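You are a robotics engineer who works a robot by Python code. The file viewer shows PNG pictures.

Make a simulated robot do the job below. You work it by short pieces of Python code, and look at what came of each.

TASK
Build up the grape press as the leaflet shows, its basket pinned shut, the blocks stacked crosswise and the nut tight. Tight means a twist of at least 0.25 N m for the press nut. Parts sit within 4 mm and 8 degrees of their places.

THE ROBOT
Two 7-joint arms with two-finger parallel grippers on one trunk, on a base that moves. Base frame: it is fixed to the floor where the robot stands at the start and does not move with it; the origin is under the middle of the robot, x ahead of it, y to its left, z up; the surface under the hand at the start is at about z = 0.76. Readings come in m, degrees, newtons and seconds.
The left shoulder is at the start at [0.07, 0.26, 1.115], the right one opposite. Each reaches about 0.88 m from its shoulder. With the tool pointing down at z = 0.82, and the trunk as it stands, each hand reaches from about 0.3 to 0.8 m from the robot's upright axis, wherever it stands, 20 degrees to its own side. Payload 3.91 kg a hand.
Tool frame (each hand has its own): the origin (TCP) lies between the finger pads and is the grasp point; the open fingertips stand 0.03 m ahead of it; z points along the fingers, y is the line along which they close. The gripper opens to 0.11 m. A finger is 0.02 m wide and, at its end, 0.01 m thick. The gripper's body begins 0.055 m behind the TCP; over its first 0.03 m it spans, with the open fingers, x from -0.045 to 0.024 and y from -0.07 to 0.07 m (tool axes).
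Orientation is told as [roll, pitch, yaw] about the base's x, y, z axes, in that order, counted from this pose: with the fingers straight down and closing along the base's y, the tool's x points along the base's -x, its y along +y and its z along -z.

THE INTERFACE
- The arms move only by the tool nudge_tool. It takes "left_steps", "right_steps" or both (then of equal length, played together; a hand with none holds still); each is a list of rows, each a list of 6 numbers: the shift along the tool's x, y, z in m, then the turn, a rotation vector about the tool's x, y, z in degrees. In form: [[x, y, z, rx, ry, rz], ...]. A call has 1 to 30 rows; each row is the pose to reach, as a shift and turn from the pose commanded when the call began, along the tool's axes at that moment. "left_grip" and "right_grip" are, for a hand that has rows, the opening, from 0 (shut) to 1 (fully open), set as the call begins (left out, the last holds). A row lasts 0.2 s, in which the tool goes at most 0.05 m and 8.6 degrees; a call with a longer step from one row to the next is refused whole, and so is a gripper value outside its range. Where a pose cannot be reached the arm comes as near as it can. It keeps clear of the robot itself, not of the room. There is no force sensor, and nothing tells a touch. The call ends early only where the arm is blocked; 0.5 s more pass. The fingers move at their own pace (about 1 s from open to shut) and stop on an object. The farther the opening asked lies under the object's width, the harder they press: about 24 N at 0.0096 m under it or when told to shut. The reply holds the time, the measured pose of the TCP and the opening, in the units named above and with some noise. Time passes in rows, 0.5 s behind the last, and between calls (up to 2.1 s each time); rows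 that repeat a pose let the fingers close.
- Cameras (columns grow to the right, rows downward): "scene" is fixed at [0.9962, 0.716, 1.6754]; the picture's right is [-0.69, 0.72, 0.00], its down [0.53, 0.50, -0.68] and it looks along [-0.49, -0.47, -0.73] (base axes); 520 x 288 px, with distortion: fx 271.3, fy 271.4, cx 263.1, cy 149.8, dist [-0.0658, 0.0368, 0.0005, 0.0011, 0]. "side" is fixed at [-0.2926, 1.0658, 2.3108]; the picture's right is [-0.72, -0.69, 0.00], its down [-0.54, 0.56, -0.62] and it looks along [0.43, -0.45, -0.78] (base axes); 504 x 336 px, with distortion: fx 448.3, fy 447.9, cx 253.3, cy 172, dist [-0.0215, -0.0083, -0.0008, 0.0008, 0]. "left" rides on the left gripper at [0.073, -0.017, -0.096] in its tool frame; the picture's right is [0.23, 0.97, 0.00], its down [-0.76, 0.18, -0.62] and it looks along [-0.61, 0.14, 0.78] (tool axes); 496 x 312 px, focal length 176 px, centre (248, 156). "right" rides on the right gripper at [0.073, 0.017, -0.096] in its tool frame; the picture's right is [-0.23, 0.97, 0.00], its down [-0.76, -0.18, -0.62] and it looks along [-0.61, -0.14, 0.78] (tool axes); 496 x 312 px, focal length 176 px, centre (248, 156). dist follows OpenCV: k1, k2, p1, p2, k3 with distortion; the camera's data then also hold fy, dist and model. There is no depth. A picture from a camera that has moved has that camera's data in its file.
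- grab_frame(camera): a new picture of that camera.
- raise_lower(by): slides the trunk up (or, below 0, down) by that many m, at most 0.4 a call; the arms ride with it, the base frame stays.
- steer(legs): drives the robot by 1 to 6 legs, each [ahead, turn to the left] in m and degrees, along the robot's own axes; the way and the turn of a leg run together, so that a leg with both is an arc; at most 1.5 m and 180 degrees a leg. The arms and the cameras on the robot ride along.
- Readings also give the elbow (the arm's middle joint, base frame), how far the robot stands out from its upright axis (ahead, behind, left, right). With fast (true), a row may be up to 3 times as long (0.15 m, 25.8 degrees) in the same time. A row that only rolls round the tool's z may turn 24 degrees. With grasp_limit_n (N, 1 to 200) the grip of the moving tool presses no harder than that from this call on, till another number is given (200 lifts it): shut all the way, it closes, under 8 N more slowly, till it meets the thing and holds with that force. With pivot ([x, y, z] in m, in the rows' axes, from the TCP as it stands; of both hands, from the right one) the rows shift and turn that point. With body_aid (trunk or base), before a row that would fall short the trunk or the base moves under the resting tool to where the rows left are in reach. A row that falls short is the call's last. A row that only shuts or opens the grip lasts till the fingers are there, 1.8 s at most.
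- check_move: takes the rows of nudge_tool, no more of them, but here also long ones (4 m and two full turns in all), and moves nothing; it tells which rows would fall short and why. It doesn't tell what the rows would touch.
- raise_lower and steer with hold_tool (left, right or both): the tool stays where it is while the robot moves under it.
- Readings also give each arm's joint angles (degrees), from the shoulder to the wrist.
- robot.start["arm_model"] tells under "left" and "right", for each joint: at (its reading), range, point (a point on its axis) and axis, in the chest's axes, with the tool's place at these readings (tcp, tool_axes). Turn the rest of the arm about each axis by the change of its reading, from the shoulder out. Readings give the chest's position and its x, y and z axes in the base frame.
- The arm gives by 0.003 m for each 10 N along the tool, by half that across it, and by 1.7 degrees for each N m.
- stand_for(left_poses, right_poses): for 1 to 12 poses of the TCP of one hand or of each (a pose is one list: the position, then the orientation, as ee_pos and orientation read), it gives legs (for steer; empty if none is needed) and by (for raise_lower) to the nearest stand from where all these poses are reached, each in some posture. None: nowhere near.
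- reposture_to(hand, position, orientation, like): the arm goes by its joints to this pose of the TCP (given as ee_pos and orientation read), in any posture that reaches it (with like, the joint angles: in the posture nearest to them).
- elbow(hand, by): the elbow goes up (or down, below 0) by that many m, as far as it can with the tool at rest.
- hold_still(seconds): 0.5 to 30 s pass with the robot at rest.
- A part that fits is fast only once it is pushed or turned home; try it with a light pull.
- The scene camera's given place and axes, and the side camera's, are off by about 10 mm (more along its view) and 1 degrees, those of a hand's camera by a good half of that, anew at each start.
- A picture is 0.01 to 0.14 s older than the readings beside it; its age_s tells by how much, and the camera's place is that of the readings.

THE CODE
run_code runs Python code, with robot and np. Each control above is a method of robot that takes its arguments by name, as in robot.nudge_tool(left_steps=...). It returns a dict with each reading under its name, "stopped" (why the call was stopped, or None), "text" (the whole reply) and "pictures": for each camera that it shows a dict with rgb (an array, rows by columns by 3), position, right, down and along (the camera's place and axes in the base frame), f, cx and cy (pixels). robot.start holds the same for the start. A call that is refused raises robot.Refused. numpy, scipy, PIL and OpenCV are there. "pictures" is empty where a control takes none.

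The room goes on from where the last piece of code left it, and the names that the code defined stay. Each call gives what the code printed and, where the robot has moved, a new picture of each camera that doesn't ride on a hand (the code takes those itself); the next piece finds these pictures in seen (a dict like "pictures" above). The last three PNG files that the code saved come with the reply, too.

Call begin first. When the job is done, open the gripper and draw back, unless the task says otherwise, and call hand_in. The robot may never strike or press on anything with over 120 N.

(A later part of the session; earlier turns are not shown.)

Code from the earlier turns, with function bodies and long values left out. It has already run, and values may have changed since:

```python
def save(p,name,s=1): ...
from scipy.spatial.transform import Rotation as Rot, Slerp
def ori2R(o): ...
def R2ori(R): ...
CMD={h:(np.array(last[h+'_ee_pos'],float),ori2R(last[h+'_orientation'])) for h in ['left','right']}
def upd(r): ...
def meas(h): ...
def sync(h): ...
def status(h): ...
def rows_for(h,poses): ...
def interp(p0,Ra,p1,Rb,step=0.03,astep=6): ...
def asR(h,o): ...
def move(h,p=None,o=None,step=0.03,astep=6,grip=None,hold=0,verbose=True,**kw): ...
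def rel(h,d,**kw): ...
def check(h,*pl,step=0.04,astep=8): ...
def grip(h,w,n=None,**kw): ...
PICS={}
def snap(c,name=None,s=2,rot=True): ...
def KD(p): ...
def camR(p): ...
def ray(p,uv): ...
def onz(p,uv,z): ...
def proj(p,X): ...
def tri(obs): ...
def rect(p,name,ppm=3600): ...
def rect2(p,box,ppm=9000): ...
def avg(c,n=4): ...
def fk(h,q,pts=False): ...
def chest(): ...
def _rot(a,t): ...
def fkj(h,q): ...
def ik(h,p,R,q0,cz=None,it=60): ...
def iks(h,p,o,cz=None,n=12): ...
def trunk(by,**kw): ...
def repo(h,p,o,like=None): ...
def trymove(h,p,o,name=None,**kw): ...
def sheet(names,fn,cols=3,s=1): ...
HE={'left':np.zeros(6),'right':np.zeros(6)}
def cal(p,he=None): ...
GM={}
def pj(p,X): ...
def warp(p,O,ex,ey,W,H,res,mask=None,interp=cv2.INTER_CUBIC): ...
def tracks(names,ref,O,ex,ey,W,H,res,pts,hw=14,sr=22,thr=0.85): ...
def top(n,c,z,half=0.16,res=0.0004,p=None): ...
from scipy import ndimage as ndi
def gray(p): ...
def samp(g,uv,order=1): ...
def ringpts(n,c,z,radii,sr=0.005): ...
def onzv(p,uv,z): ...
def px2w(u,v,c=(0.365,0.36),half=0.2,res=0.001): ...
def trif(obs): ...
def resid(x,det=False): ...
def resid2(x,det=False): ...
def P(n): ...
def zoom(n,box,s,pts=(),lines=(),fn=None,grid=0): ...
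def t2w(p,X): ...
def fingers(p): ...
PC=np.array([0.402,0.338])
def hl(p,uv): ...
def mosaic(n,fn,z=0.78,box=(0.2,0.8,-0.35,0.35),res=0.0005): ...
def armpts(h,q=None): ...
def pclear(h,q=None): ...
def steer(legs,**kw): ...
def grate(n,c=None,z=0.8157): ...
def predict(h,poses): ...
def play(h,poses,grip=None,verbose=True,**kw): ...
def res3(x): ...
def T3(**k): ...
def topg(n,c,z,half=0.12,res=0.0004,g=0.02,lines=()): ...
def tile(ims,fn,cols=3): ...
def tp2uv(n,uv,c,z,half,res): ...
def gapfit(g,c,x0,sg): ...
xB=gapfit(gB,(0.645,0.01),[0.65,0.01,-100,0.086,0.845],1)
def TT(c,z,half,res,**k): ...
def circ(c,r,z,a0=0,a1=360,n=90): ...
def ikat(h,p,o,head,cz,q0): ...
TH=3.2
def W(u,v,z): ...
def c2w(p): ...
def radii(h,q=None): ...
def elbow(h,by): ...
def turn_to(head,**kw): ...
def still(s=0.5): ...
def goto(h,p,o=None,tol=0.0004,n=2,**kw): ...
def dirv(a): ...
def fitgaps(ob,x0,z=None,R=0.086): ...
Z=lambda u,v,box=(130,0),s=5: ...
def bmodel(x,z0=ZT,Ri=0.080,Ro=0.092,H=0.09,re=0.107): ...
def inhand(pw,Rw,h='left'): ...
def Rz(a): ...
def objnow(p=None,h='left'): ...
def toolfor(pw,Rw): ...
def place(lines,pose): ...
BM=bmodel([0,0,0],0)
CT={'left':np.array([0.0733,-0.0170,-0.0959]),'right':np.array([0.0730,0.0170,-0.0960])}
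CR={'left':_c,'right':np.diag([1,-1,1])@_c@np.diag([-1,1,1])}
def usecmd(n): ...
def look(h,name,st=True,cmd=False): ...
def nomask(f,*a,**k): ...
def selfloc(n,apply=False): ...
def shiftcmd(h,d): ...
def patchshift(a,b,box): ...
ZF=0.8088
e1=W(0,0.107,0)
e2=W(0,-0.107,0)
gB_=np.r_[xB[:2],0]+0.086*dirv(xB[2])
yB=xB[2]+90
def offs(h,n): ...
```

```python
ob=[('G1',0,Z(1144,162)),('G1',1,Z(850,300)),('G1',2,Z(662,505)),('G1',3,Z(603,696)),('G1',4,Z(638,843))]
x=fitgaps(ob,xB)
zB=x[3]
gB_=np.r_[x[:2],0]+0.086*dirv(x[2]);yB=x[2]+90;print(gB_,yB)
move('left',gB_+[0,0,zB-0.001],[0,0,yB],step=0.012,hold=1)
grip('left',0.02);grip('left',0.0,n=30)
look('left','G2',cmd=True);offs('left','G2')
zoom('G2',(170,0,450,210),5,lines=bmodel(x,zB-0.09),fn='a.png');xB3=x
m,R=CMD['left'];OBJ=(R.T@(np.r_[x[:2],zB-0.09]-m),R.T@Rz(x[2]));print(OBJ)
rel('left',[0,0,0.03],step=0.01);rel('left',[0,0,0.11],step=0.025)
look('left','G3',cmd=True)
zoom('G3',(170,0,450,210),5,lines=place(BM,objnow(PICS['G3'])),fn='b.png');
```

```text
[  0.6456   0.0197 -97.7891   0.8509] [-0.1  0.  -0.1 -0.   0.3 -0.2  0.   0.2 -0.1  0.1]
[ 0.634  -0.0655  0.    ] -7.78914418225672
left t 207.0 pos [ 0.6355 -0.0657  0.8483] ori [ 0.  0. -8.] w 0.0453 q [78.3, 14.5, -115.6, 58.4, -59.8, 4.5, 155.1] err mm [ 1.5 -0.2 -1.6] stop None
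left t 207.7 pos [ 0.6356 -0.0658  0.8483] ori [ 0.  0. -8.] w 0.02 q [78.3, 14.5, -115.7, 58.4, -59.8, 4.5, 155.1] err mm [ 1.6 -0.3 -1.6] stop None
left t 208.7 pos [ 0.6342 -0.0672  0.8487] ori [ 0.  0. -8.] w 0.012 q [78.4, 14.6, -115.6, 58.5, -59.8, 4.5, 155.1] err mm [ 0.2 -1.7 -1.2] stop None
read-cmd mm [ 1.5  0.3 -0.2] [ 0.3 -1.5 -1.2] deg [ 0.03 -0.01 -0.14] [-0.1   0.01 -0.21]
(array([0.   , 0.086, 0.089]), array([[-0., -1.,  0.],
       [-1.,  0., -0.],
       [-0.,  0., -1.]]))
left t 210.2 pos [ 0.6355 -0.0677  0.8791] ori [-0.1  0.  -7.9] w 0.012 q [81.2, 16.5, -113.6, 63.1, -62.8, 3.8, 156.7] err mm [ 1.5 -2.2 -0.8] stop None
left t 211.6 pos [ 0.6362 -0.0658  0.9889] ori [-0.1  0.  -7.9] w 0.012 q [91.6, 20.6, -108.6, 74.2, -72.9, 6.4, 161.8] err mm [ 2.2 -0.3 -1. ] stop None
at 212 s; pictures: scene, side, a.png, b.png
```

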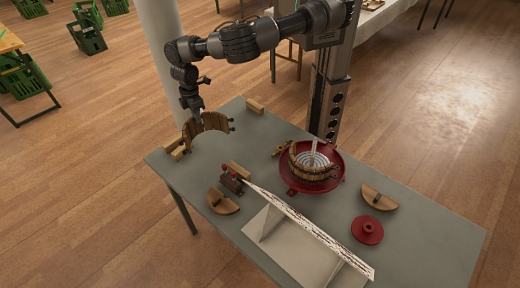

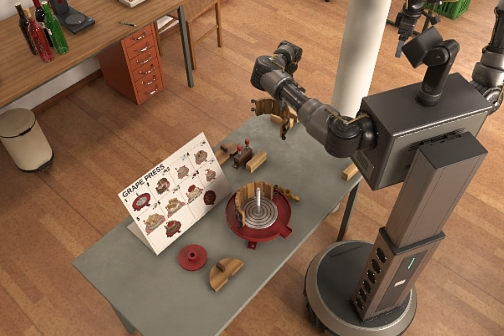

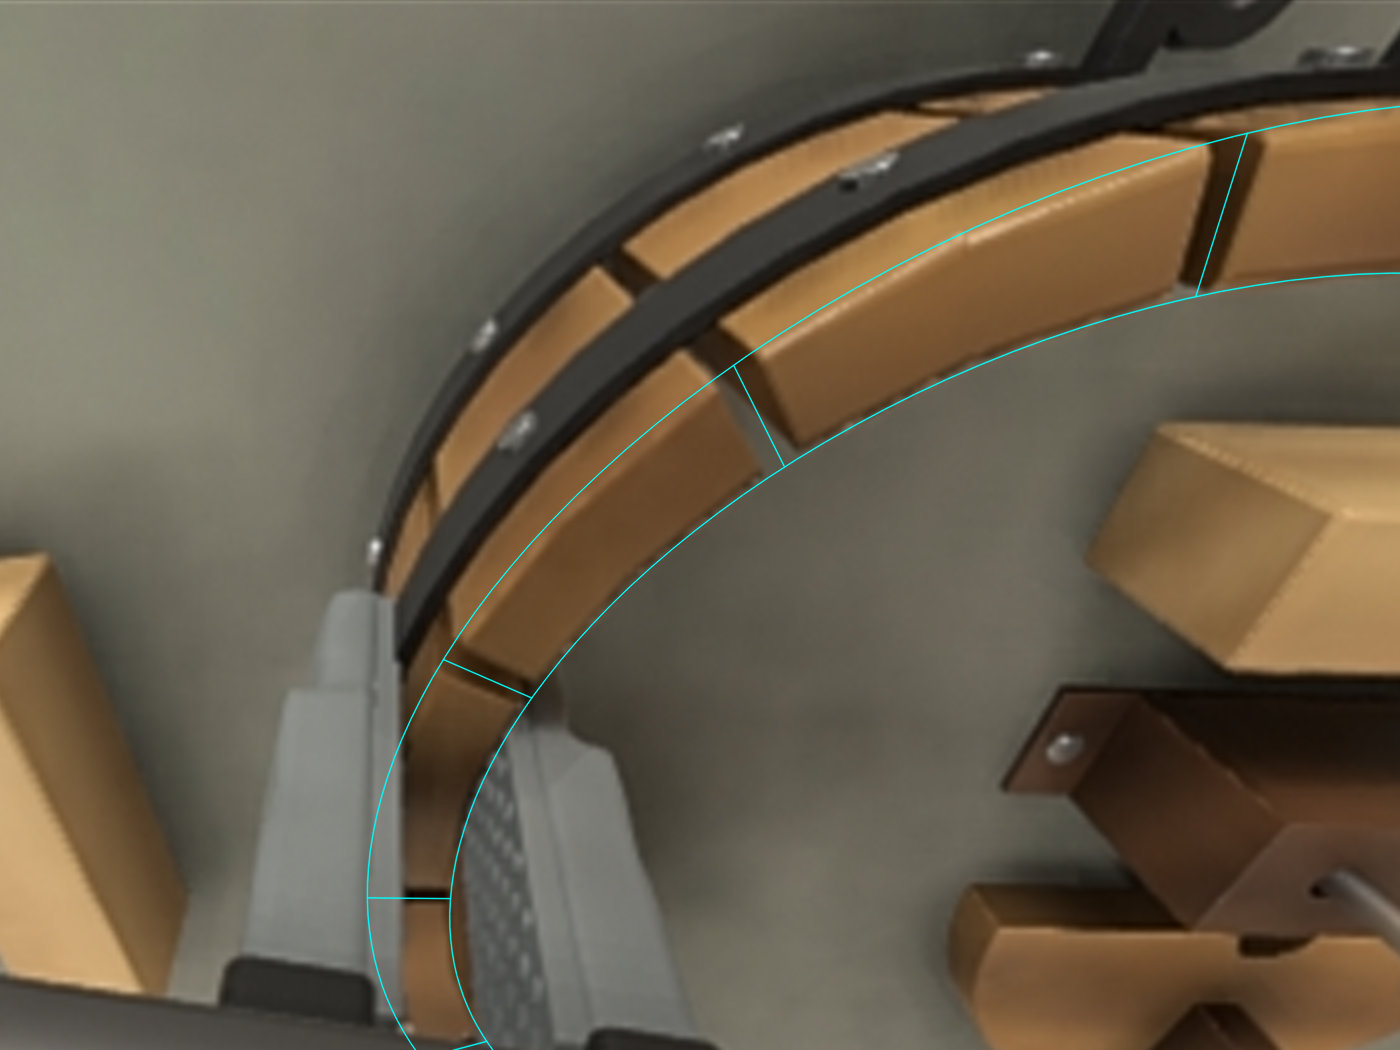

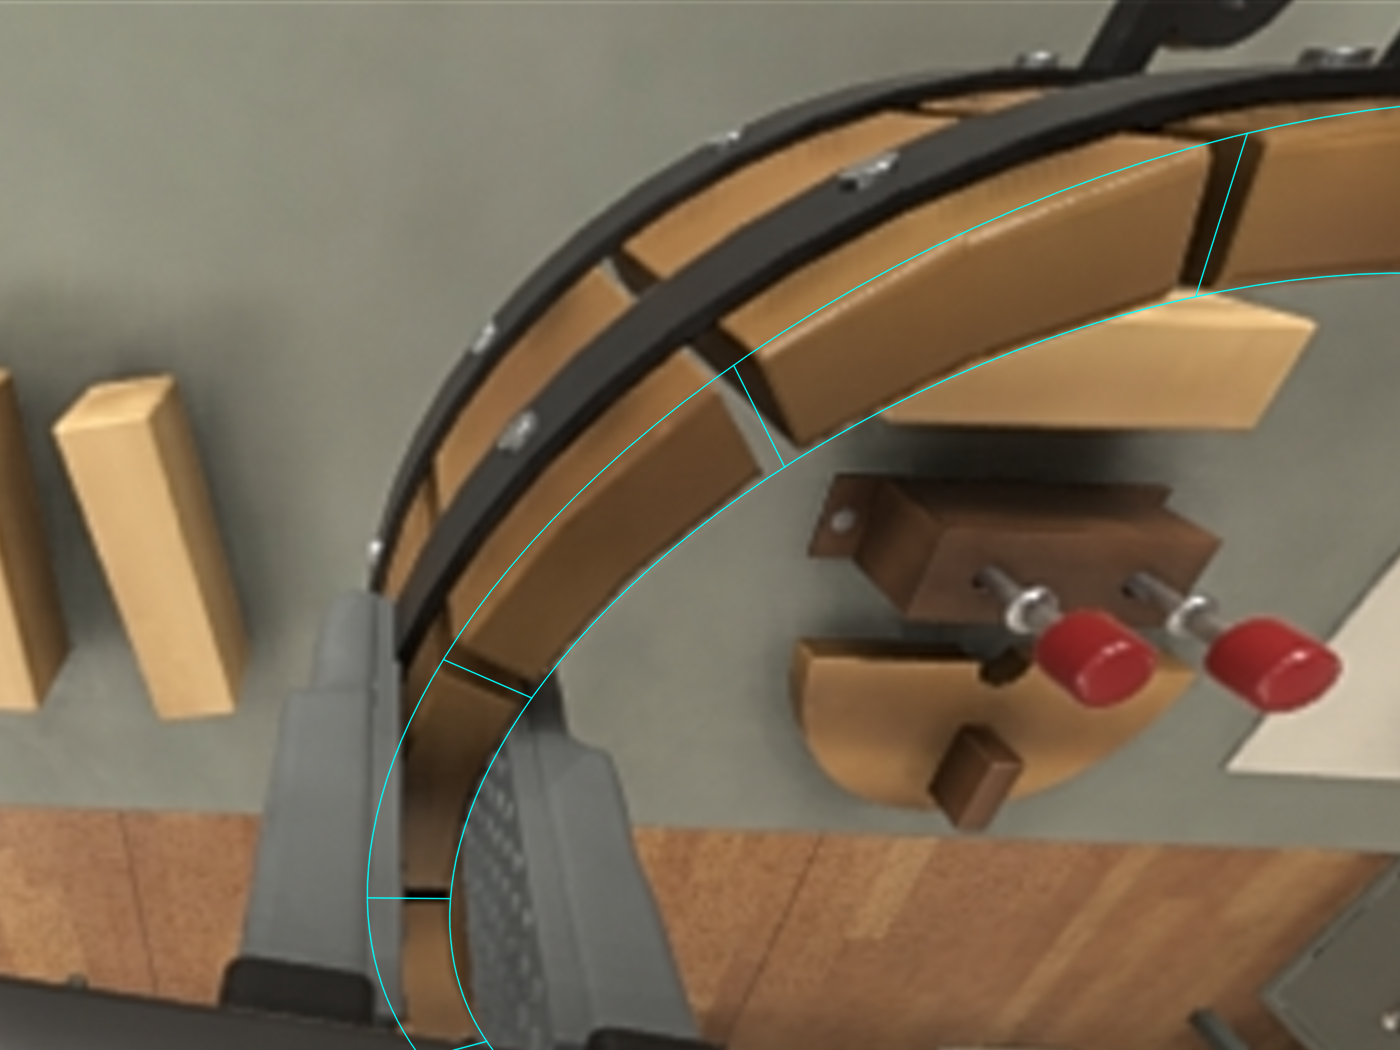

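```python
move('left',[0.55,-0.08,1.01],[0,0,-50])
move('left',[0.41,-0.12,1.01],[0,0,-132])
trunk(0.085)
turn_to(20)
t=toolfor(W(-0.025,-0.0008,1.0),Rz(TH+180));print(t[0],R2ori(t[1]))
move('left',*t)
look('left','H',cmd=True);d=selfloc('H',True);offs('left','H')
zoom('H',(0,0,496,230),3,lines=place(BM,(W(-0.0007,-0.0008,ZF),Rz(TH)))+place(BM,objnow(PICS['H']))+[circ(PC,0.078,0.8157)],fn='a.png');
```

```text
left t 214.1 pos [ 0.5527 -0.0801  1.0071] ori [ -0.1   0.2 -49.9] w 0.012 q [96.4, 20.4, -110.9, 95.4, -70.8, 4.4, 140.2] err mm [ 2.7 -0.1 -2.9] stop None
left t 217.5 pos [ 0.4113 -0.121   1.008 ] ori [  -0.1   -0.1 -132. ] w 0.012 q [98.9, 7.5, -112.9, 113.6, -66.6, -0.2, 87.6] err mm [ 1.3 -1.  -2. ] stop None
chest [0.0003, -0.0004, 1.4044] None
base [0.0023, 0.0006, 20.0] [0.0001, -0.0008, 1.4044] None
pillar 0.175 0.551
[0.2912 0.331  1.089 ] [  0.    0.  -86.8]
left t 224.3 pos [0.2883 0.3334 1.089 ] ori [  0.   -0.1 -86.9] w 0.012 q [100.1, 30.2, -118.6, 131.9, -66.4, -8.7, 81.0] err mm [-2.9  2.4  0. ] stop None
Traceback (most recent call last):
  File "code49", line 8, in <module>
    look('left','H',cmd=True);d=selfloc('H',True);offs('left','H')
                                ~~~~~~~^^^^^^^^^^
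  File "code43", line 21, in selfloc
    x,cnt,md=nomask(grate,n);p=P(n);c=p['position'];s=x[2]
             ~~~~~~^^^^^^^^^
  File "code43", line 18, in nomask
    try: return f(*a,**k)
                ~^^^^^^^^
  File "code19", line 18, in grate
    o=ringpts(n,c,z,rad);X=onzv(P(n),o[:,1:],z);k=o[:,0].astype(int)
                                     ~^^^^^^
IndexError: too many indices for array: array is 1-dimensional, but 2 were indexed
at 225 s; pictures: scene, side
```

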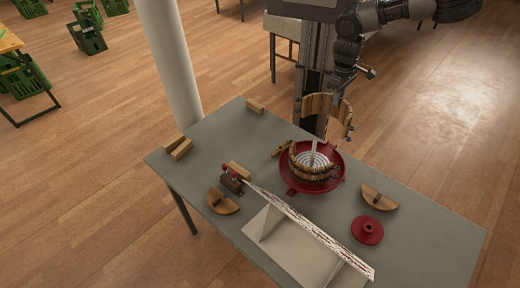

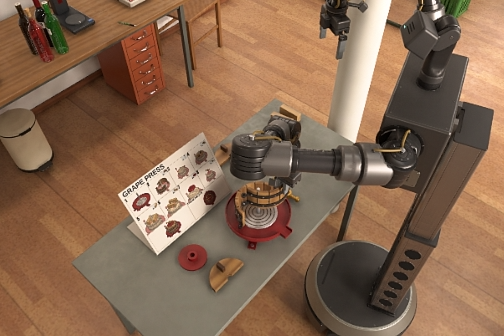

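```python
a=zoom('H',(0,0,496,230),3,lines=place(BM,(W(-0.0007,-0.0008,ZF),Rz(TH)))+[circ(PC,0.078,0.8157)]);offs('left','H')
move('left',*toolfor(W(-0.025,-0.0008,0.915),Rz(TH+180)),step=0.02)
look('left','H',cmd=True);offs('left','H')
try: d=selfloc('H',True)
except Exception as e: print(e)
b=zoom('H',(0,0,496,230),3,lines=place(BM,(W(-0.0007,-0.0008,ZF),Rz(TH)))+[circ(PC,0.078,0.8157)]);tile([a,b],'a.png',1)
```

```text
read-cmd mm [-0.4  3.8 -0.9] [-3.   2.8  0. ] deg [-0.12 -0.02 -0.18] [-0.1  -0.01 -0.1 ]
left t 226.9 pos [0.2901 0.3328 1.0049] ori [  0.   -0.1 -86.9] w 0.012 q [89.3, 28.5, -123.2, 123.2, -61.2, -18.2, 73.4] err mm [-1.1  1.8  0.9] stop None
read-cmd mm [-1.6  1.   1. ] [-1.2  1.6  1. ] deg [-0.11 -0.06 -0.13] [-0.1  -0.01 -0.1 ]
H true-assumed mm [-0.94  0.41  0.07] 8 0.1
at 227 s; pictures: scene, side, a.png
```

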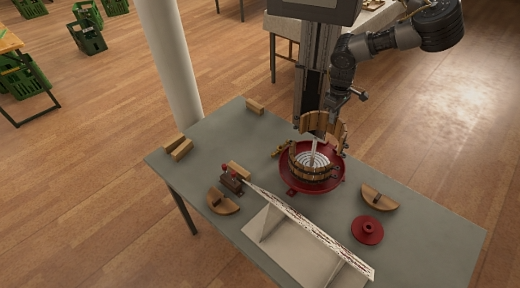

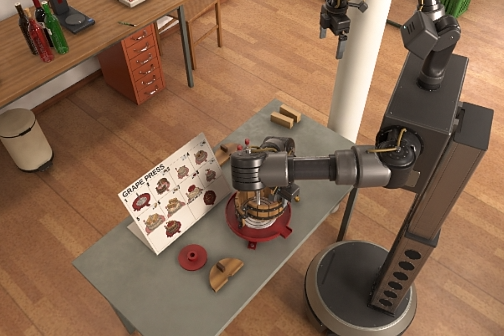

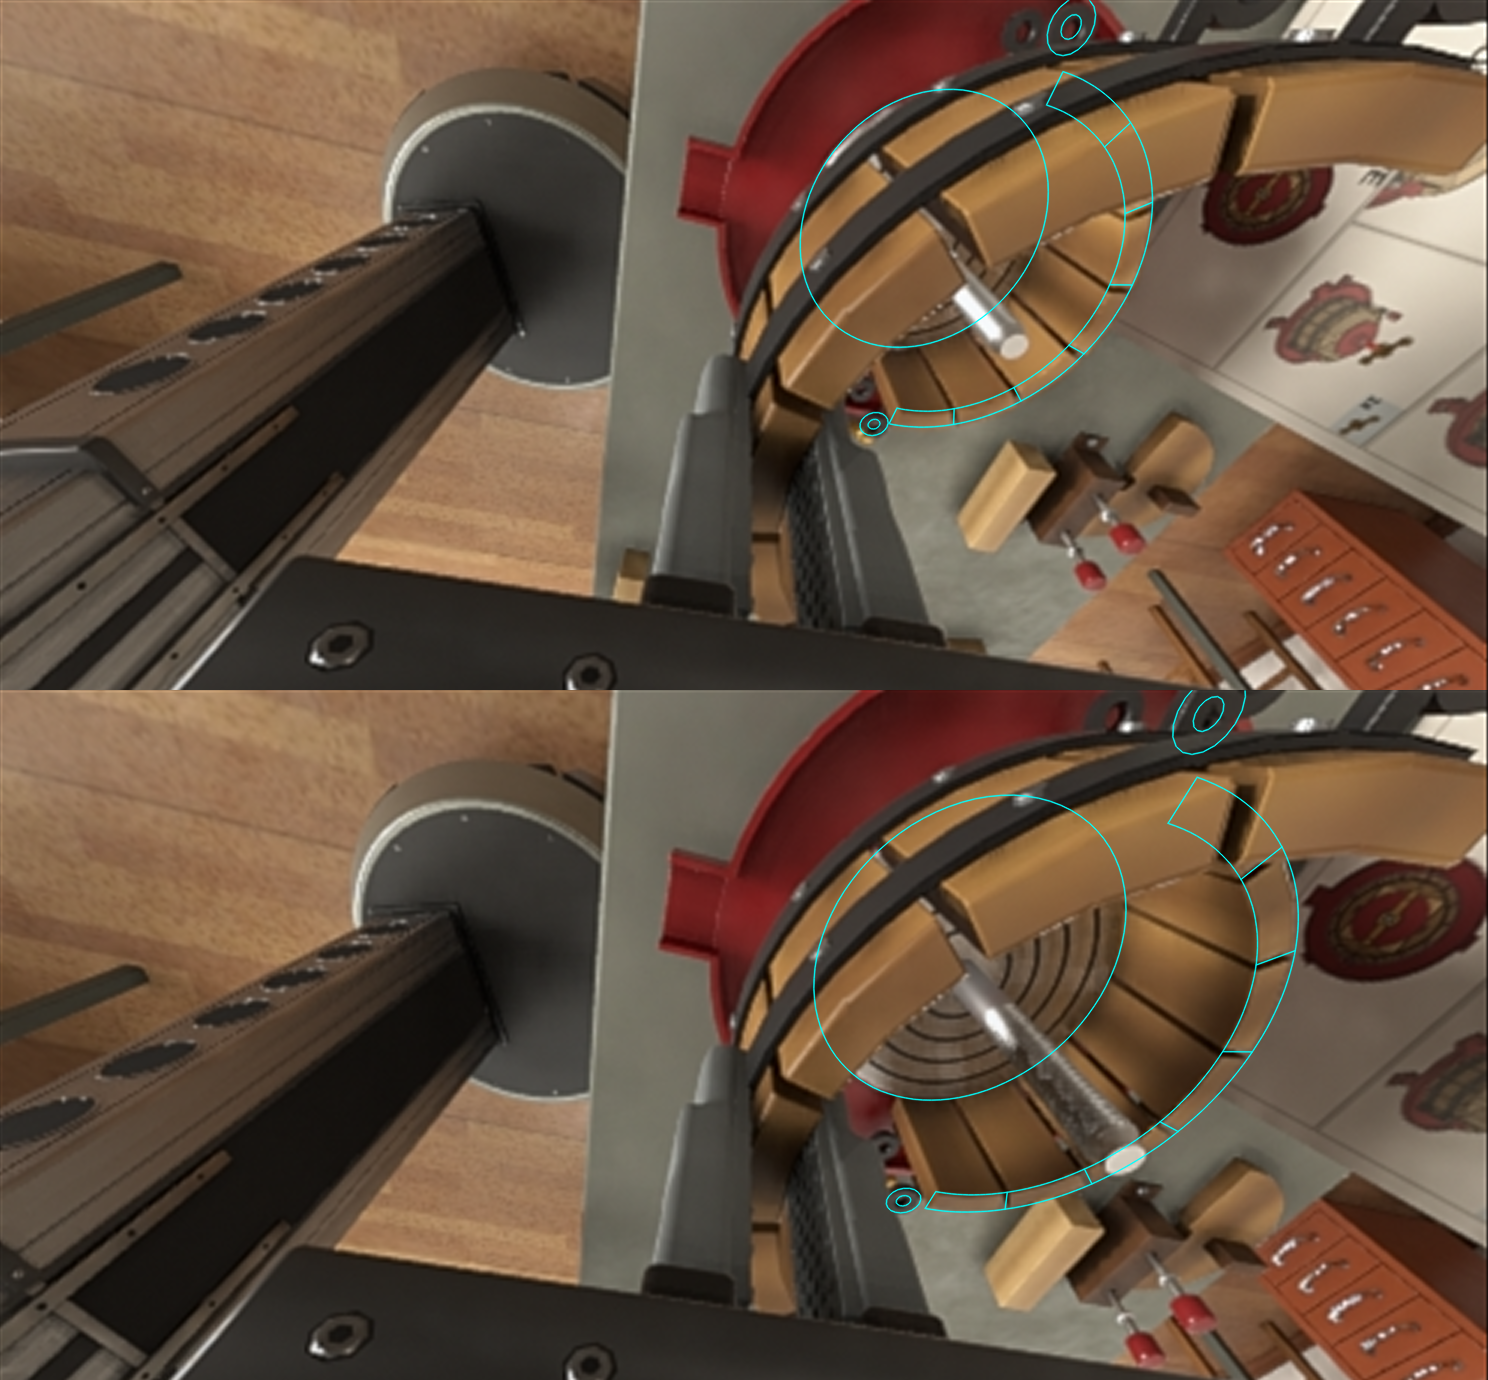

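```python
def ringpts(n,c,z,radii,sr=0.004):
    p=P(n);g=gray(p);g[GM[PICS[n]['cam']]]=np.nan;out=[];rgb=p['rgb'].astype(float);sat=(rgb[...,0]-rgb[...,2])/(rgb[...,0]+5)
    for k,r in enumerate(radii):
        for a in np.radians(np.arange(0,360,4)):
            rr=r+np.linspace(-sr,sr,41);X=np.c_[c[0]+rr*np.cos(a),c[1]+rr*np.sin(a),0*rr+z];uv,_=pj(p,X);s=samp(g,uv)
            if np.isnan(s).any(): continue
            s=ndi.gaussian_filter1d(s,2);i=s.argmin()
            if i<8 or i>32: continue
            bg=min(s[:i].max(),s[i:].max())
            if bg-s[i]<0.2*bg or bg<35 or samp(sat,uv[[0,-1]]).max()>0.52: continue
            w=np.clip(bg-s-0.4*(bg-s[i]),0,None);out.append((k,*(w@uv/w.sum())))
    return np.array(out)
usecmd('H');d=selfloc('H');shiftcmd('left',d)
RB=Rz(TH+180)
for z in [0.88,0.84,0.815]:
    move('left',*toolfor(W(-0.023,-0.0008,z),RB),step=0.01);look('left','H',cmd=True);d=selfloc('H',True);print(patchshift('G3','H',(300,60,340,95)))
zoom('H',(0,0,496,230),3,lines=place(BM,(W(-0.0007,-0.0008,ZF),Rz(TH)))+place(BM,objnow(PICS['H']))+[circ(PC,0.078,0.8157)],fn='a.png');
tile([zoom(snap('scene'),(275,125,355,205),9),zoom(snap('side'),(220,170,300,250),9)],'b.png',2)
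```

```text
H true-assumed mm [-1.02  0.65  0.17] 136 0.09
left t 228.5 pos [0.2927 0.3314 0.9692] ori [  0.   -0.1 -86.9] w 0.012 q [84.5, 27.9, -123.8, 118.1, -58.9, -20.7, 69.2] err mm [-0.5  0.3  0.2] stop None
H true-assumed mm [-0.63 -0.15 -0.31] 190 0.08
[-0.31  0.19  0.85]
left t 230.3 pos [0.2919 0.3329 0.9283] ori [  0.   -0.1 -86.9] w 0.012 q [79.1, 27.3, -124.4, 112.1, -55.7, -23.1, 63.9] err mm [-1.3  1.8 -0.7] stop None
H true-assumed mm [-0.41  0.35 -0.77] 272 0.08
[-0.26  0.21  0.83]
left t 231.8 pos [0.2922 0.3301 0.9045] ori [  0.   -0.1 -86.9] w 0.012 q [77.1, 26.5, -125.8, 109.0, -52.9, -23.7, 61.6] err mm [-1.  -1.   0.5] stop None
H true-assumed mm [-0.41 -0.19 -0.37] 287 0.08
[-0.31  0.23  0.8 ]
at 232 s; pictures: scene, side, a.png, b.png
```

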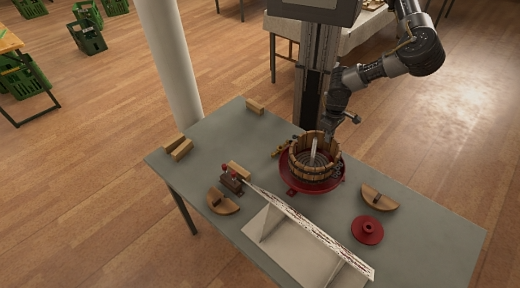

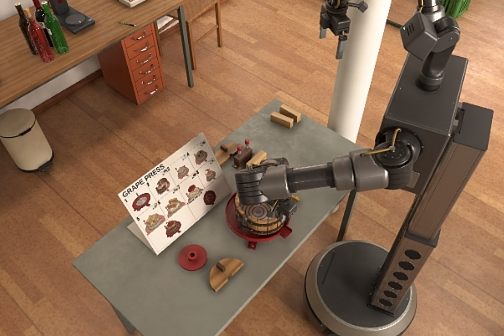

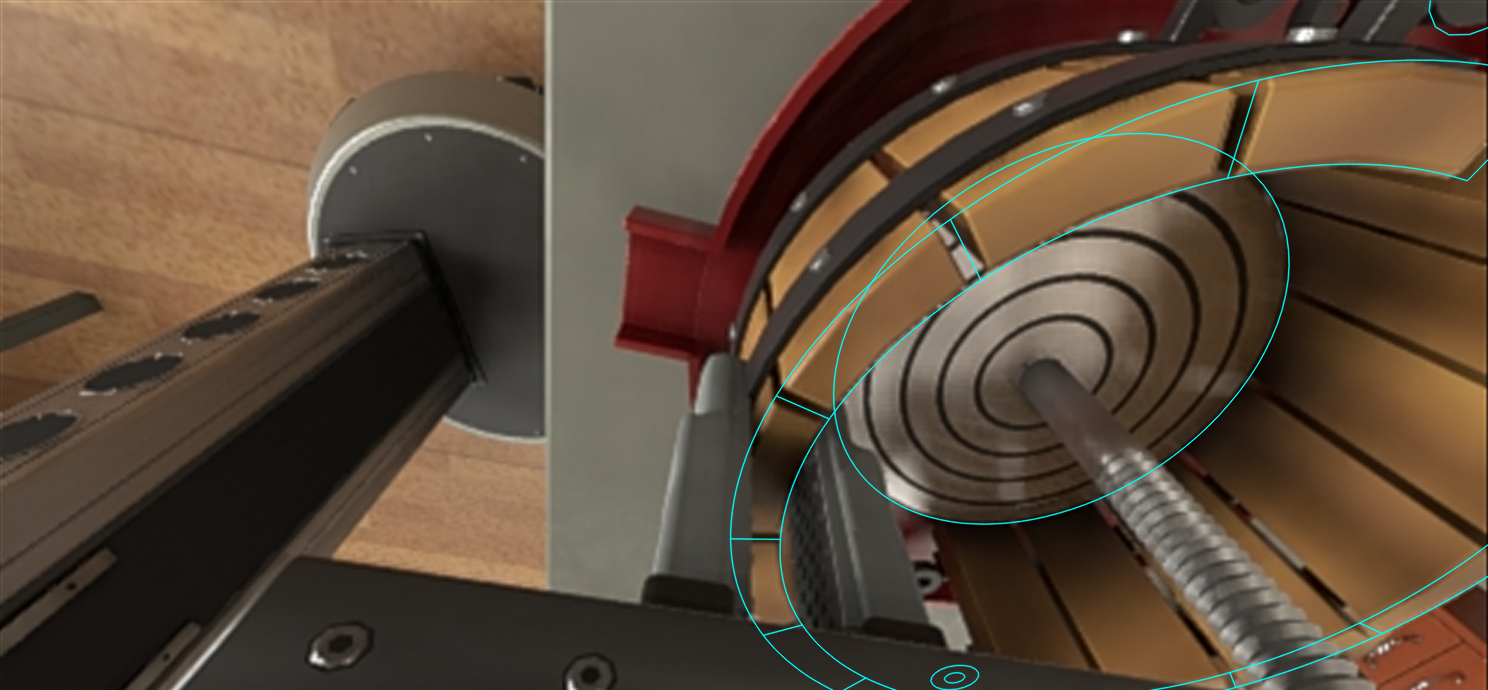

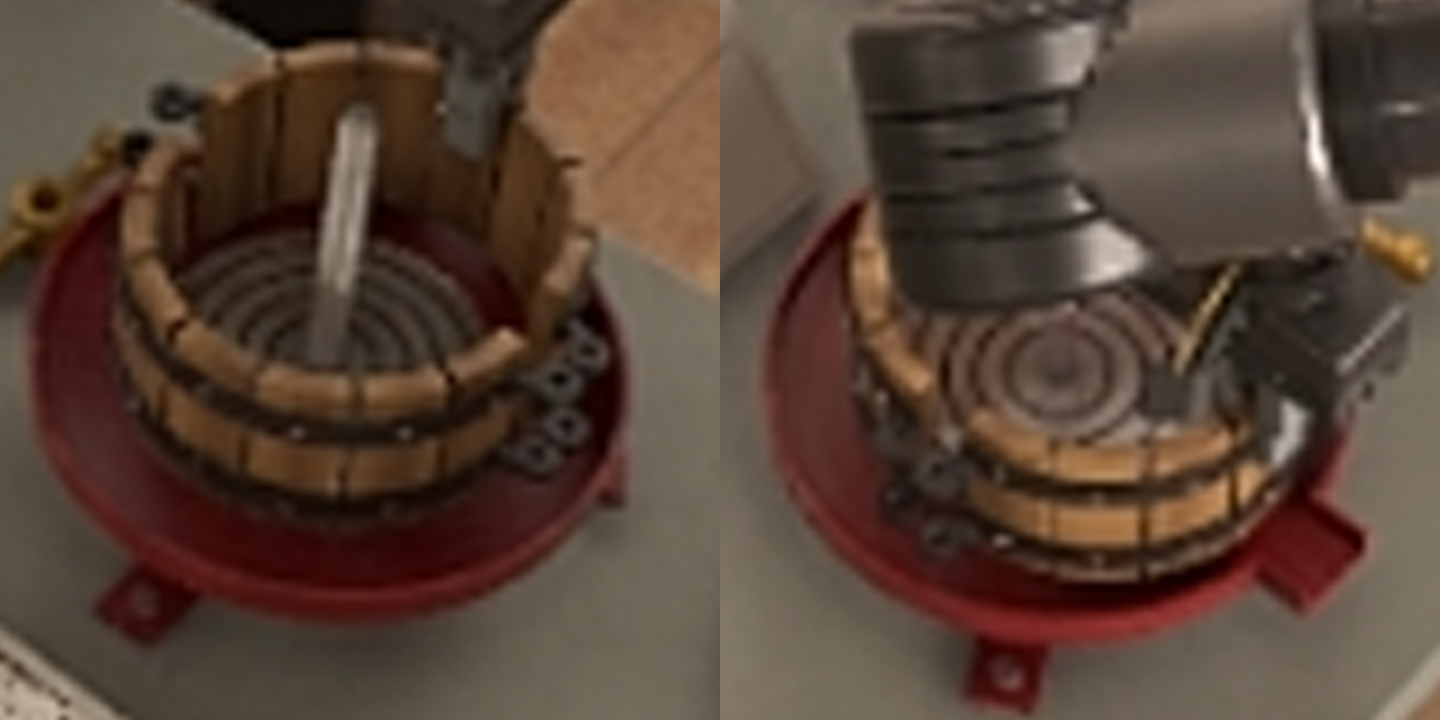

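```python
shiftcmd('left',np.array([-0.0004,-0.0001,-0.0004]))
for z in [ZF+0.001,ZF-0.001,ZF-0.0025]:
    move('left',*toolfor(W(-0.023,-0.0008,z),RB),step=0.003,verbose=False);look('left','H',cmd=True);print(z,end=' ');d=selfloc('H')
    if d[2]>0.0008: break
zc=z+d[2];print('contact',zc)
for u in [-0.023,-0.014,-0.007,-0.003]:
    move('left',*toolfor(W(u,-0.0008,zc+0.0002),RB),step=0.003,verbose=False);look('left','H',cmd=True);print(u,end=' ');d=selfloc('H',True)
    if d[0]<-0.0012: break
zoom('H',(0,0,496,230),3,lines=place(BM,(W(-0.0007,-0.0008,ZF),Rz(TH)))+place(BM,objnow(PICS['H']))+[circ(PC,0.078,0.8157)],fn='a.png');
tile([zoom(snap('scene'),(275,125,355,205),9),zoom(snap('side'),(220,170,300,250),9)],'b.png',2)
```

```text
0.8098 H true-assumed mm [ 0.27 -0.17 -0.17] 293 0.07
0.8078 H true-assumed mm [ 0.44 -0.18  2.05] 293 0.07
contact 0.8098463656288991
-0.023 H true-assumed mm [ 0.3   0.36 -0.3 ] 292 0.06
-0.014 H true-assumed mm [ 0.38  0.37 -0.35] 265 0.07
-0.007 H true-assumed mm [ 1.22  0.34 -0.38] 251 0.07
-0.003 H true-assumed mm [ 0.31  0.2  -0.31] 250 0.07
at 241 s; pictures: scene, side, a.png, b.png
```

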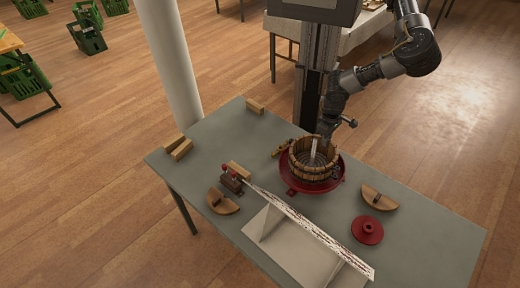

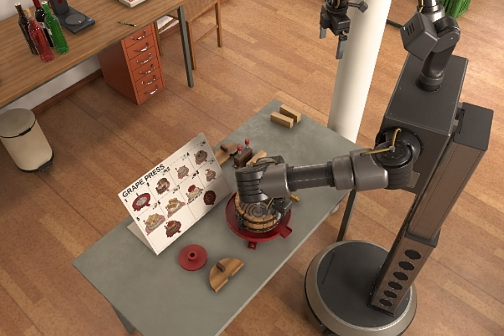

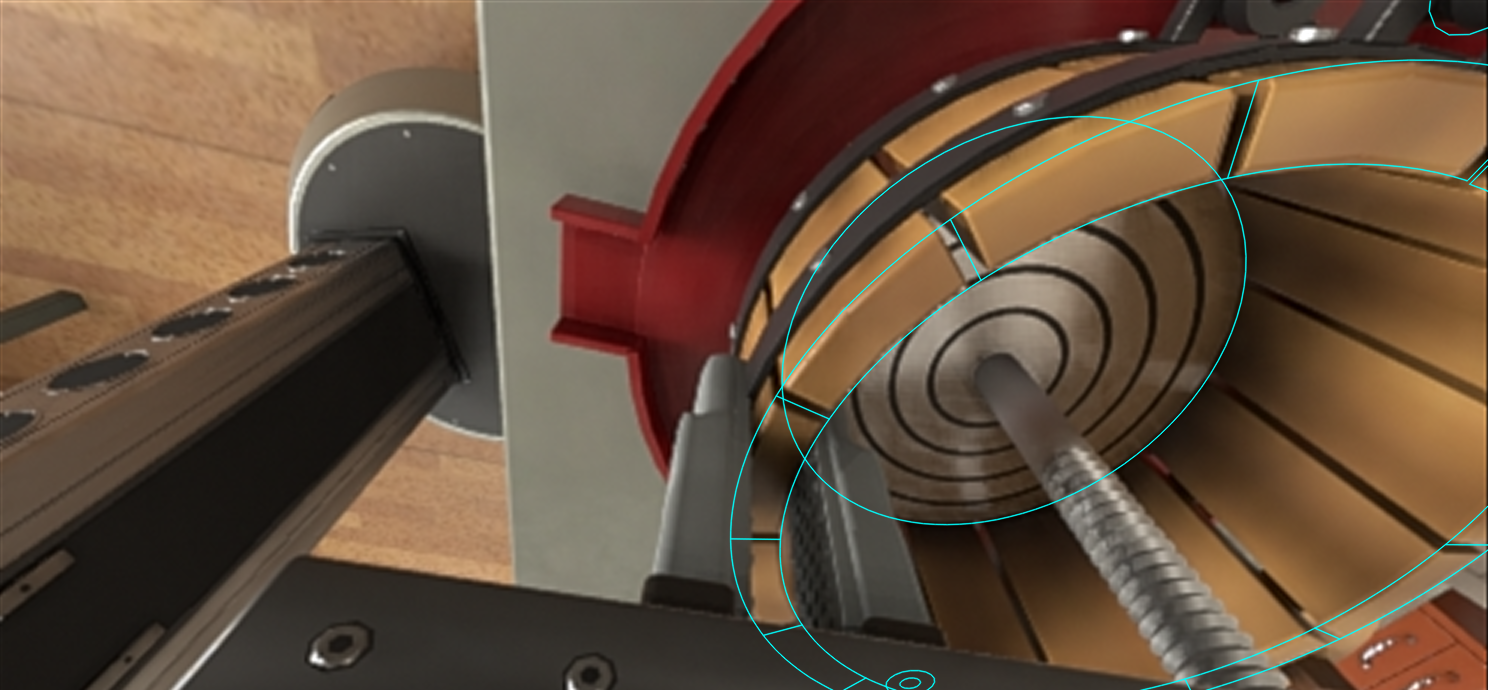

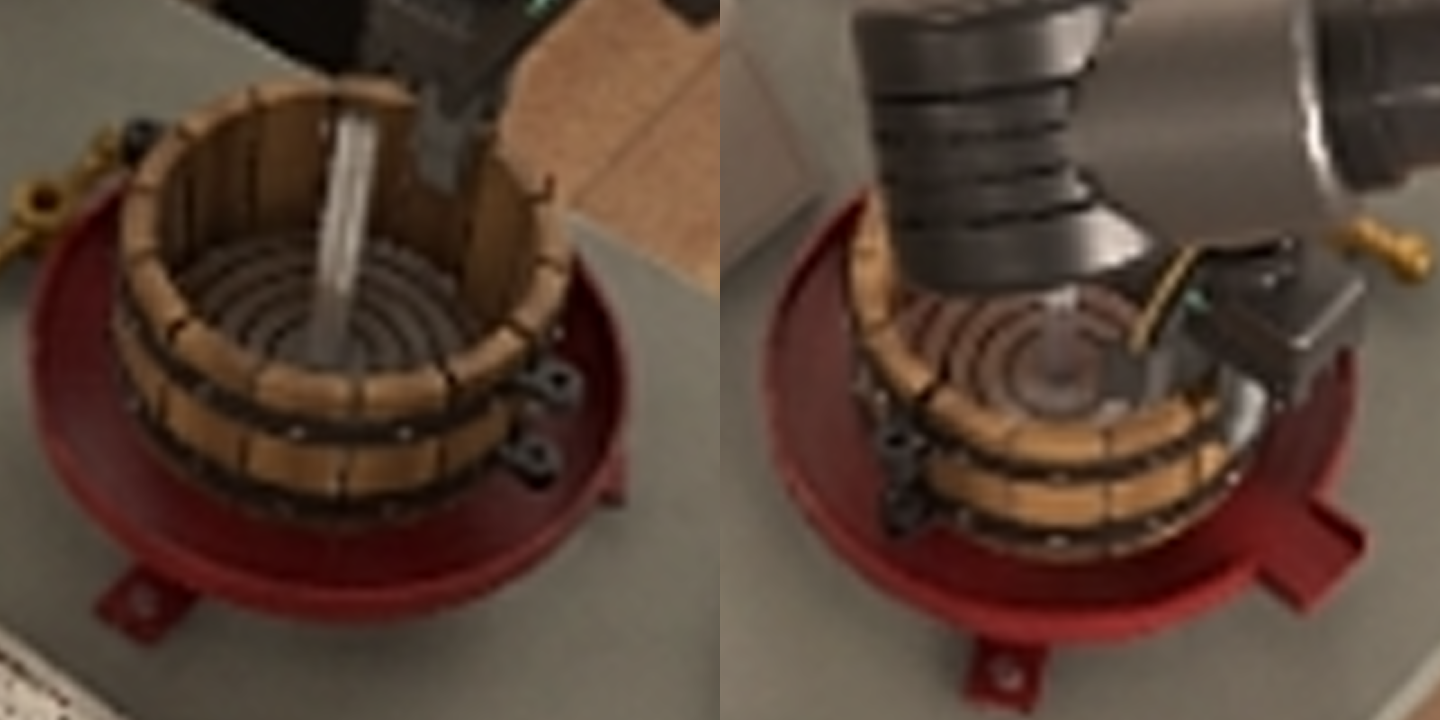

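```python
move('left',*toolfor(W(-0.001,-0.0010,zc+0.0002),RB),step=0.001,verbose=False);look('left','H',cmd=True);d=selfloc('H',True)
print('B centre',objnow(PICS['H'])[0]-W(0,0,0))
move('left',*toolfor(W(-0.001,-0.0010,zc-0.0004),RB),step=0.001,verbose=False)
grip('left',0.03)
rel('left',[0,0,0.05],step=0.015);rel('left',[0,0,0.07],step=0.025)
move('left',[0.41,0.375,1.02],[0,0,TH-90],grip=0.09/0.11);look('left','E1',cmd=True);selfloc('E1',True)
move('left',[0.41,0.20,1.0],[0,-10,TH-90+10]);look('left','E2',cmd=True)
sheet(['E1','E2'],'a.png',2,1.5)
```

```text
H true-assumed mm [ 0.91  0.61 -0.38] 243 0.07
B centre [-0.     -0.0004  0.8097]
left t 243.3 pos [0.3169 0.3326 0.8977] ori [  0.2  -0.1 -86.9] w 0.0301 q [76.7, 25.1, -124.7, 103.8, -52.6, -20.9, 58.8] err mm [ 1.7  0.5 -0.7] stop None
left t 244.6 pos [0.3164 0.3313 0.9485] ori [  0.2  -0.1 -86.9] w 0.0301 q [82.0, 26.4, -123.4, 110.9, -56.9, -19.4, 64.2] err mm [ 1.2 -0.8  0.1] stop None
left t 245.7 pos [0.3142 0.3329 1.0188] ori [  0.2   0.  -86.9] w 0.0301 q [91.2, 27.7, -121.5, 120.0, -61.9, -14.1, 71.8] err mm [-1.   0.8  0.4] stop None
left t 247.2 pos [0.4099 0.3756 1.0208] ori [  0.1  -0.1 -86.8] w 0.0894 q [91.7, 25.7, -119.5, 97.3, -61.2, -1.9, 54.1] err mm [-0.1  0.6  0.8] stop None
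E1 true-assumed mm [ 0.17  0.9  -0.2 ] 323 0.08
left t 249.5 pos [0.4096 0.1993 1.0001] ori [  0.1 -10.  -76.9] w 0.0894 q [83.7, 11.9, -111.7, 99.8, -58.4, -8.2, 78.9] err mm [-0.4 -0.7  0.1] stop None
at 250 s; pictures: scene, side, a.png
```

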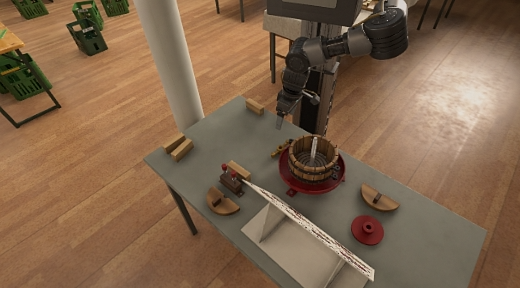

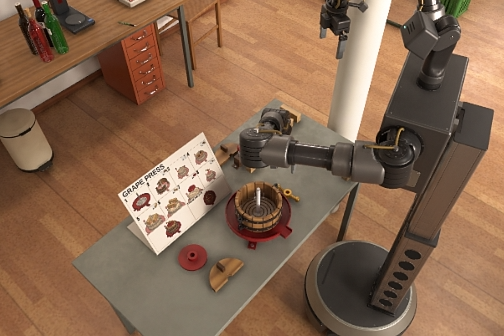

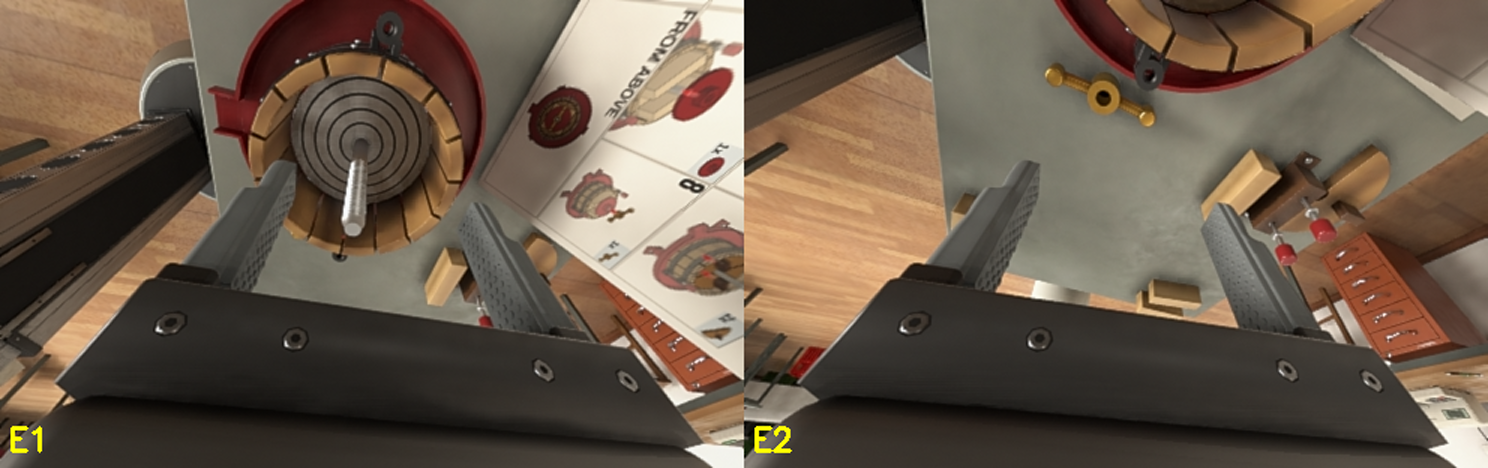

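```python
def camoff(h): return CT[h]+CR[h]@HE[h][:3]
print(camoff('left'))
def camto(h,cp,o,**kw):
    R=asR(h,o);return move(h,np.array(cp)-R@camoff(h),R,**kw)
e1=W(-0.0007,0.107-0.0008,0);e2=W(-0.0007,-0.107-0.0008,0)
move('left',[0.48,0.24,1.0],[0,0,0])
camto('left',e2+[0,0,1.04],[0,0,0]);look('left','E2',cmd=True);offs('left','E2')
try: selfloc('E2',True)
except Exception as e: print(e)
move('left',[0.48,0.25,1.02],[0,0,0]);move('left',[0.47,0.46,1.02],[0,0,0])
camto('left',e1+[0,0,1.04],[0,0,0]);look('left','E1',cmd=True);offs('left','E1')
try: selfloc('E1',True)
except Exception as e: print(e)
tile([topg(n,e[:2],ZF+0.078,0.018,0.00005,g=0.005,lines=[circ(e,0.0095,0),circ(e,0.004,0)]) for n,e in [('E1',e1),('E2',e2)]],'b.png',2)
sheet(['E1','E2'],'a.png',2,1.5)
```

```text
[ 0.071  -0.0216 -0.0893]
left t 253.0 pos [0.4819 0.2397 1.0001] ori [0.  0.2 0.2] w 0.0894 q [80.6, 5.6, -103.7, 75.7, -73.7, -5.3, 140.8] err mm [ 1.9 -0.3  0.1] stop None
left t 254.0 pos [0.478  0.2529 0.9524] ori [-0.1  0.2  0. ] w 0.0894 q [77.0, 5.5, -107.7, 70.9, -68.2, -6.2, 136.5] err mm [-0.3  1.   1.7] stop None
read-cmd mm [1.  2.4 0.8] [-0.   1.1  1.7] deg [0.01 0.27 0.02] [-0.1  0.1  0. ]
E2 true-assumed mm [0.84 2.28 0.08] 232 0.05
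left t 255.5 pos [0.4801 0.2522 1.0196] ori [ 0.   0.  -0.1] w 0.0894 q [83.6, 7.2, -105.5, 78.7, -72.8, -3.1, 142.1] err mm [ 0.1  2.2 -0.4] stop None
left t 257.7 pos [0.4713 0.4604 1.0204] ori [ 0.   0.  -0.1] w 0.0894 q [86.6, 26.6, -109.9, 72.0, -68.6, 3.6, 116.7] err mm [1.3 0.4 0.4] stop None
left t 258.8 pos [0.4667 0.4663 0.9506] ori [ 0.   0.  -0.1] w 0.0894 q [79.0, 23.9, -112.1, 63.0, -61.8, 2.6, 111.9] err mm [ 0.3  0.7 -0.1] stop None
read-cmd mm [ 1.6  1.8 -0.3] [ 0.3  0.4 -0.3] deg [-0.05 -0.09 -0.02] [ 0.   0.  -0.1]
E1 true-assumed mm [1.66 2.2  0.3 ] 134 0.04
at 259 s; pictures: scene, side, b.png, a.png
```

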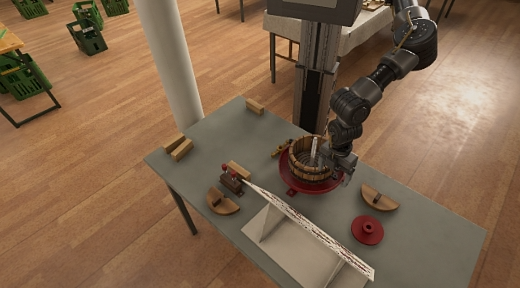

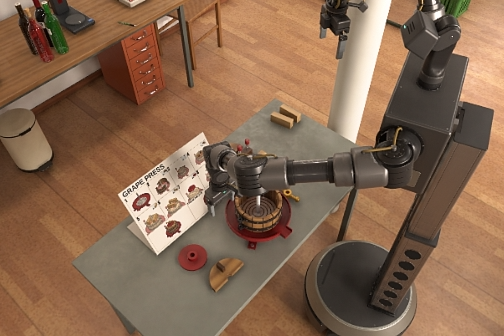

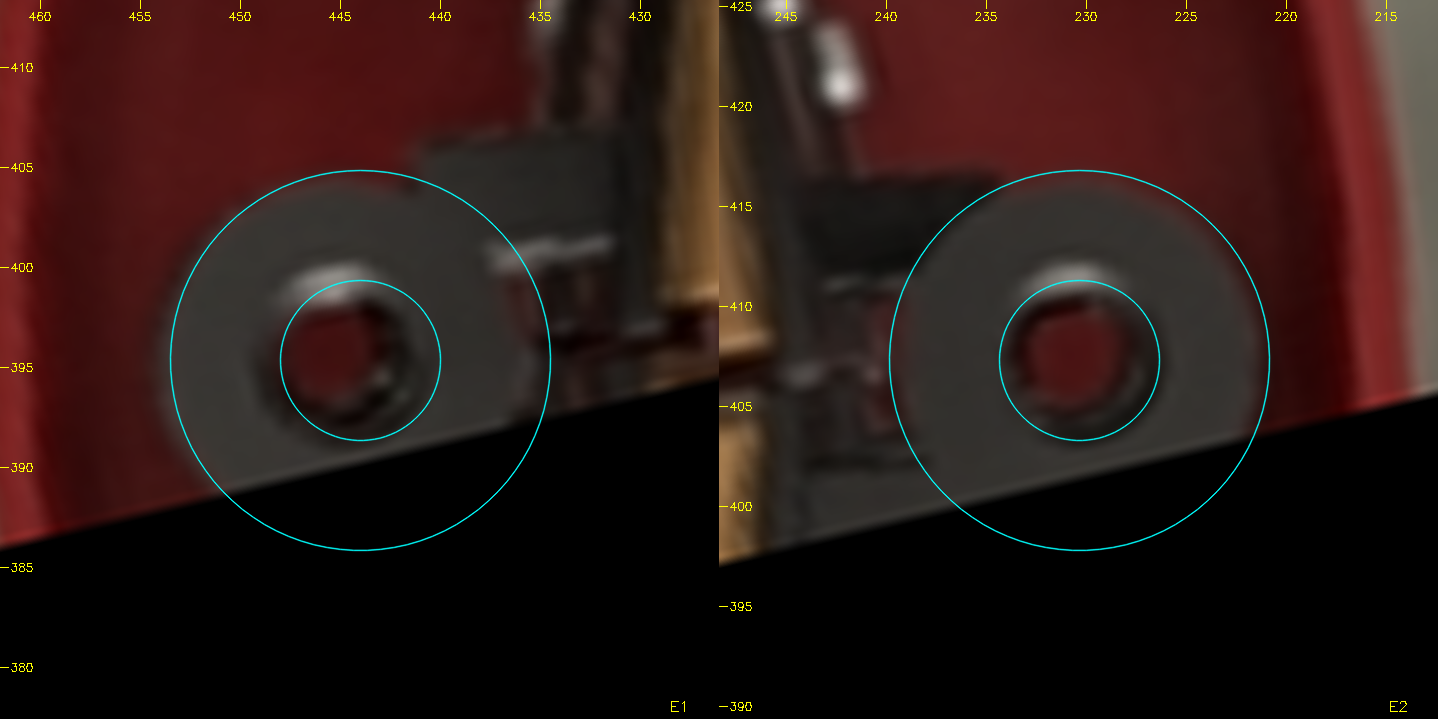

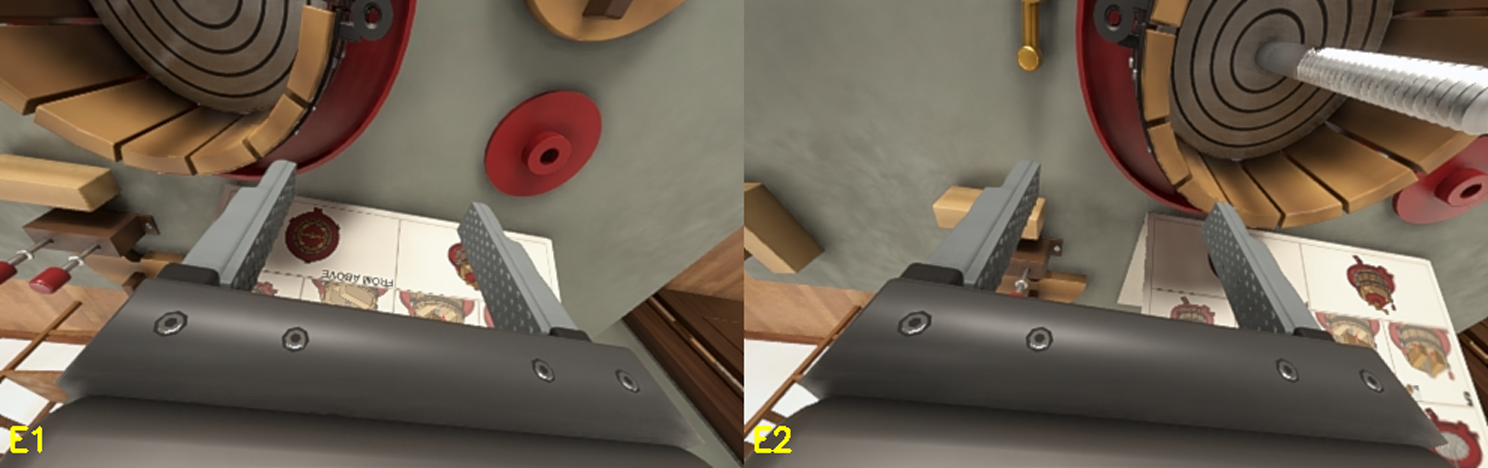

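```python
E1=np.array([0.3956,0.4450,ZF+0.078]);E2=np.array([0.4076,0.2306,ZF+0.078])
move('left',[0.45,0.45,1.04]);move('left',[0.40,0.36,1.12],[0,0,-10])
turn_to(-12);trunk(-0.08)
def anchor(h,ns):
    # shift CMD by the mean of (readings - commanded) over pictures
    A=[];Rv=[]
    for n in ns:
        p=PICS[n];m,R=p['cmd'];pos,Rc_,tool=p.get('raw',(p['position'],camR(p),p['tool']))
        A+=[pos-(m+R@CT[h]),tool[0]-m];Rv+=[Rot.from_matrix(Rc_@(R@CR[h]).T).as_rotvec(),Rot.from_matrix(tool[1]@R.T).as_rotvec()]
    d=np.mean(A,0);r=np.mean(Rv,0);Rr=Rot.from_rotvec(r).as_matrix();print('anchor',(d*1000).round(2),np.degrees(r).round(2),'sd',(np.std(A,0)*1000).round(2))
    CMD[h]=(CMD[h][0]+d,Rr@CMD[h][1])
    for n in ns:
        p=PICS[n];p['cmd']=(p['cmd'][0]+d,Rr@p['cmd'][1]);usecmd(n)
views=[([0.60,0.155,0.97],[0,0,0]),([0.645,0.16,0.945],[0,0,0]),([0.66,0.17,0.95],[0,0,-75]),([0.665,0.14,0.95],[0,0,-130]),([0.66,0.14,0.95],[0,0,-180])]
for i,(p,o) in enumerate(views):
    move('left',p,o);look('left','Q%d'%i)
anchor('left',['Q%d'%i for i in range(5)])
sheet(['Q%d'%i for i in range(5)],'a.png',3)
```

```text
left t 260.6 pos [0.4507 0.4503 1.0417] ori [ 0.1 -0.1 -0.1] w 0.0894 q [88.7, 29.7, -108.7, 81.1, -70.6, 1.7, 122.1] err mm [0.7 0.3 1.7] stop None
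left t 262.1 pos [0.4008 0.36   1.1204] ori [ 0.  -0.2 -9.9] w 0.0894 q [100.3, 28.2, -110.5, 107.7, -72.2, 3.8, 138.8] err mm [0.8 0.  0.4] stop None
base [-0.0005, -0.0011, -11.9] [-0.0003, 0.0004, 1.4069] None
pillar 0.186 0.426
chest [-0.0011, -0.0008, 1.3265] None
left t 268.5 pos [0.599  0.1551 0.9695] ori [-0.2 -0.1  0.2] w 0.0894 q [92.3, 32.0, -114.1, 89.2, -66.9, 2.3, 159.6] err mm [-1.   0.1 -0.5] stop None
left t 269.8 pos [0.6455 0.1617 0.9458] ori [-0.2  0.   0.2] w 0.0894 q [89.2, 27.8, -115.6, 73.6, -64.6, 6.6, 149.6] err mm [0.5 1.7 0.8] stop None
left t 273.4 pos [0.6594 0.1705 0.9511] ori [  0.   -0.2 -75. ] w 0.0894 q [93.0, 26.0, -124.7, 71.5, -58.6, 12.8, 75.2] err mm [-0.6  0.5  1.1] stop None
left t 276.4 pos [0.6646 0.1399 0.9504] ori [   0.1   -0.1 -129.9] w 0.0894 q [93.0, 21.4, -125.8, 68.3, -58.0, 14.9, 22.2] err mm [-0.4 -0.1  0.4] stop None
left t 279.2 pos [0.66   0.1399 0.9509] ori [  0.1   0.1 180. ] w 0.0894 q [92.5, 22.4, -123.7, 69.7, -59.4, 13.0, -27.8] err mm [ 0.  -0.1  0.9] stop None
anchor [-0.35  0.92  0.67] [-0.17 -0.04  0.13] sd [0.71 0.68 0.64]
at 280 s; pictures: scene, side, a.png
```

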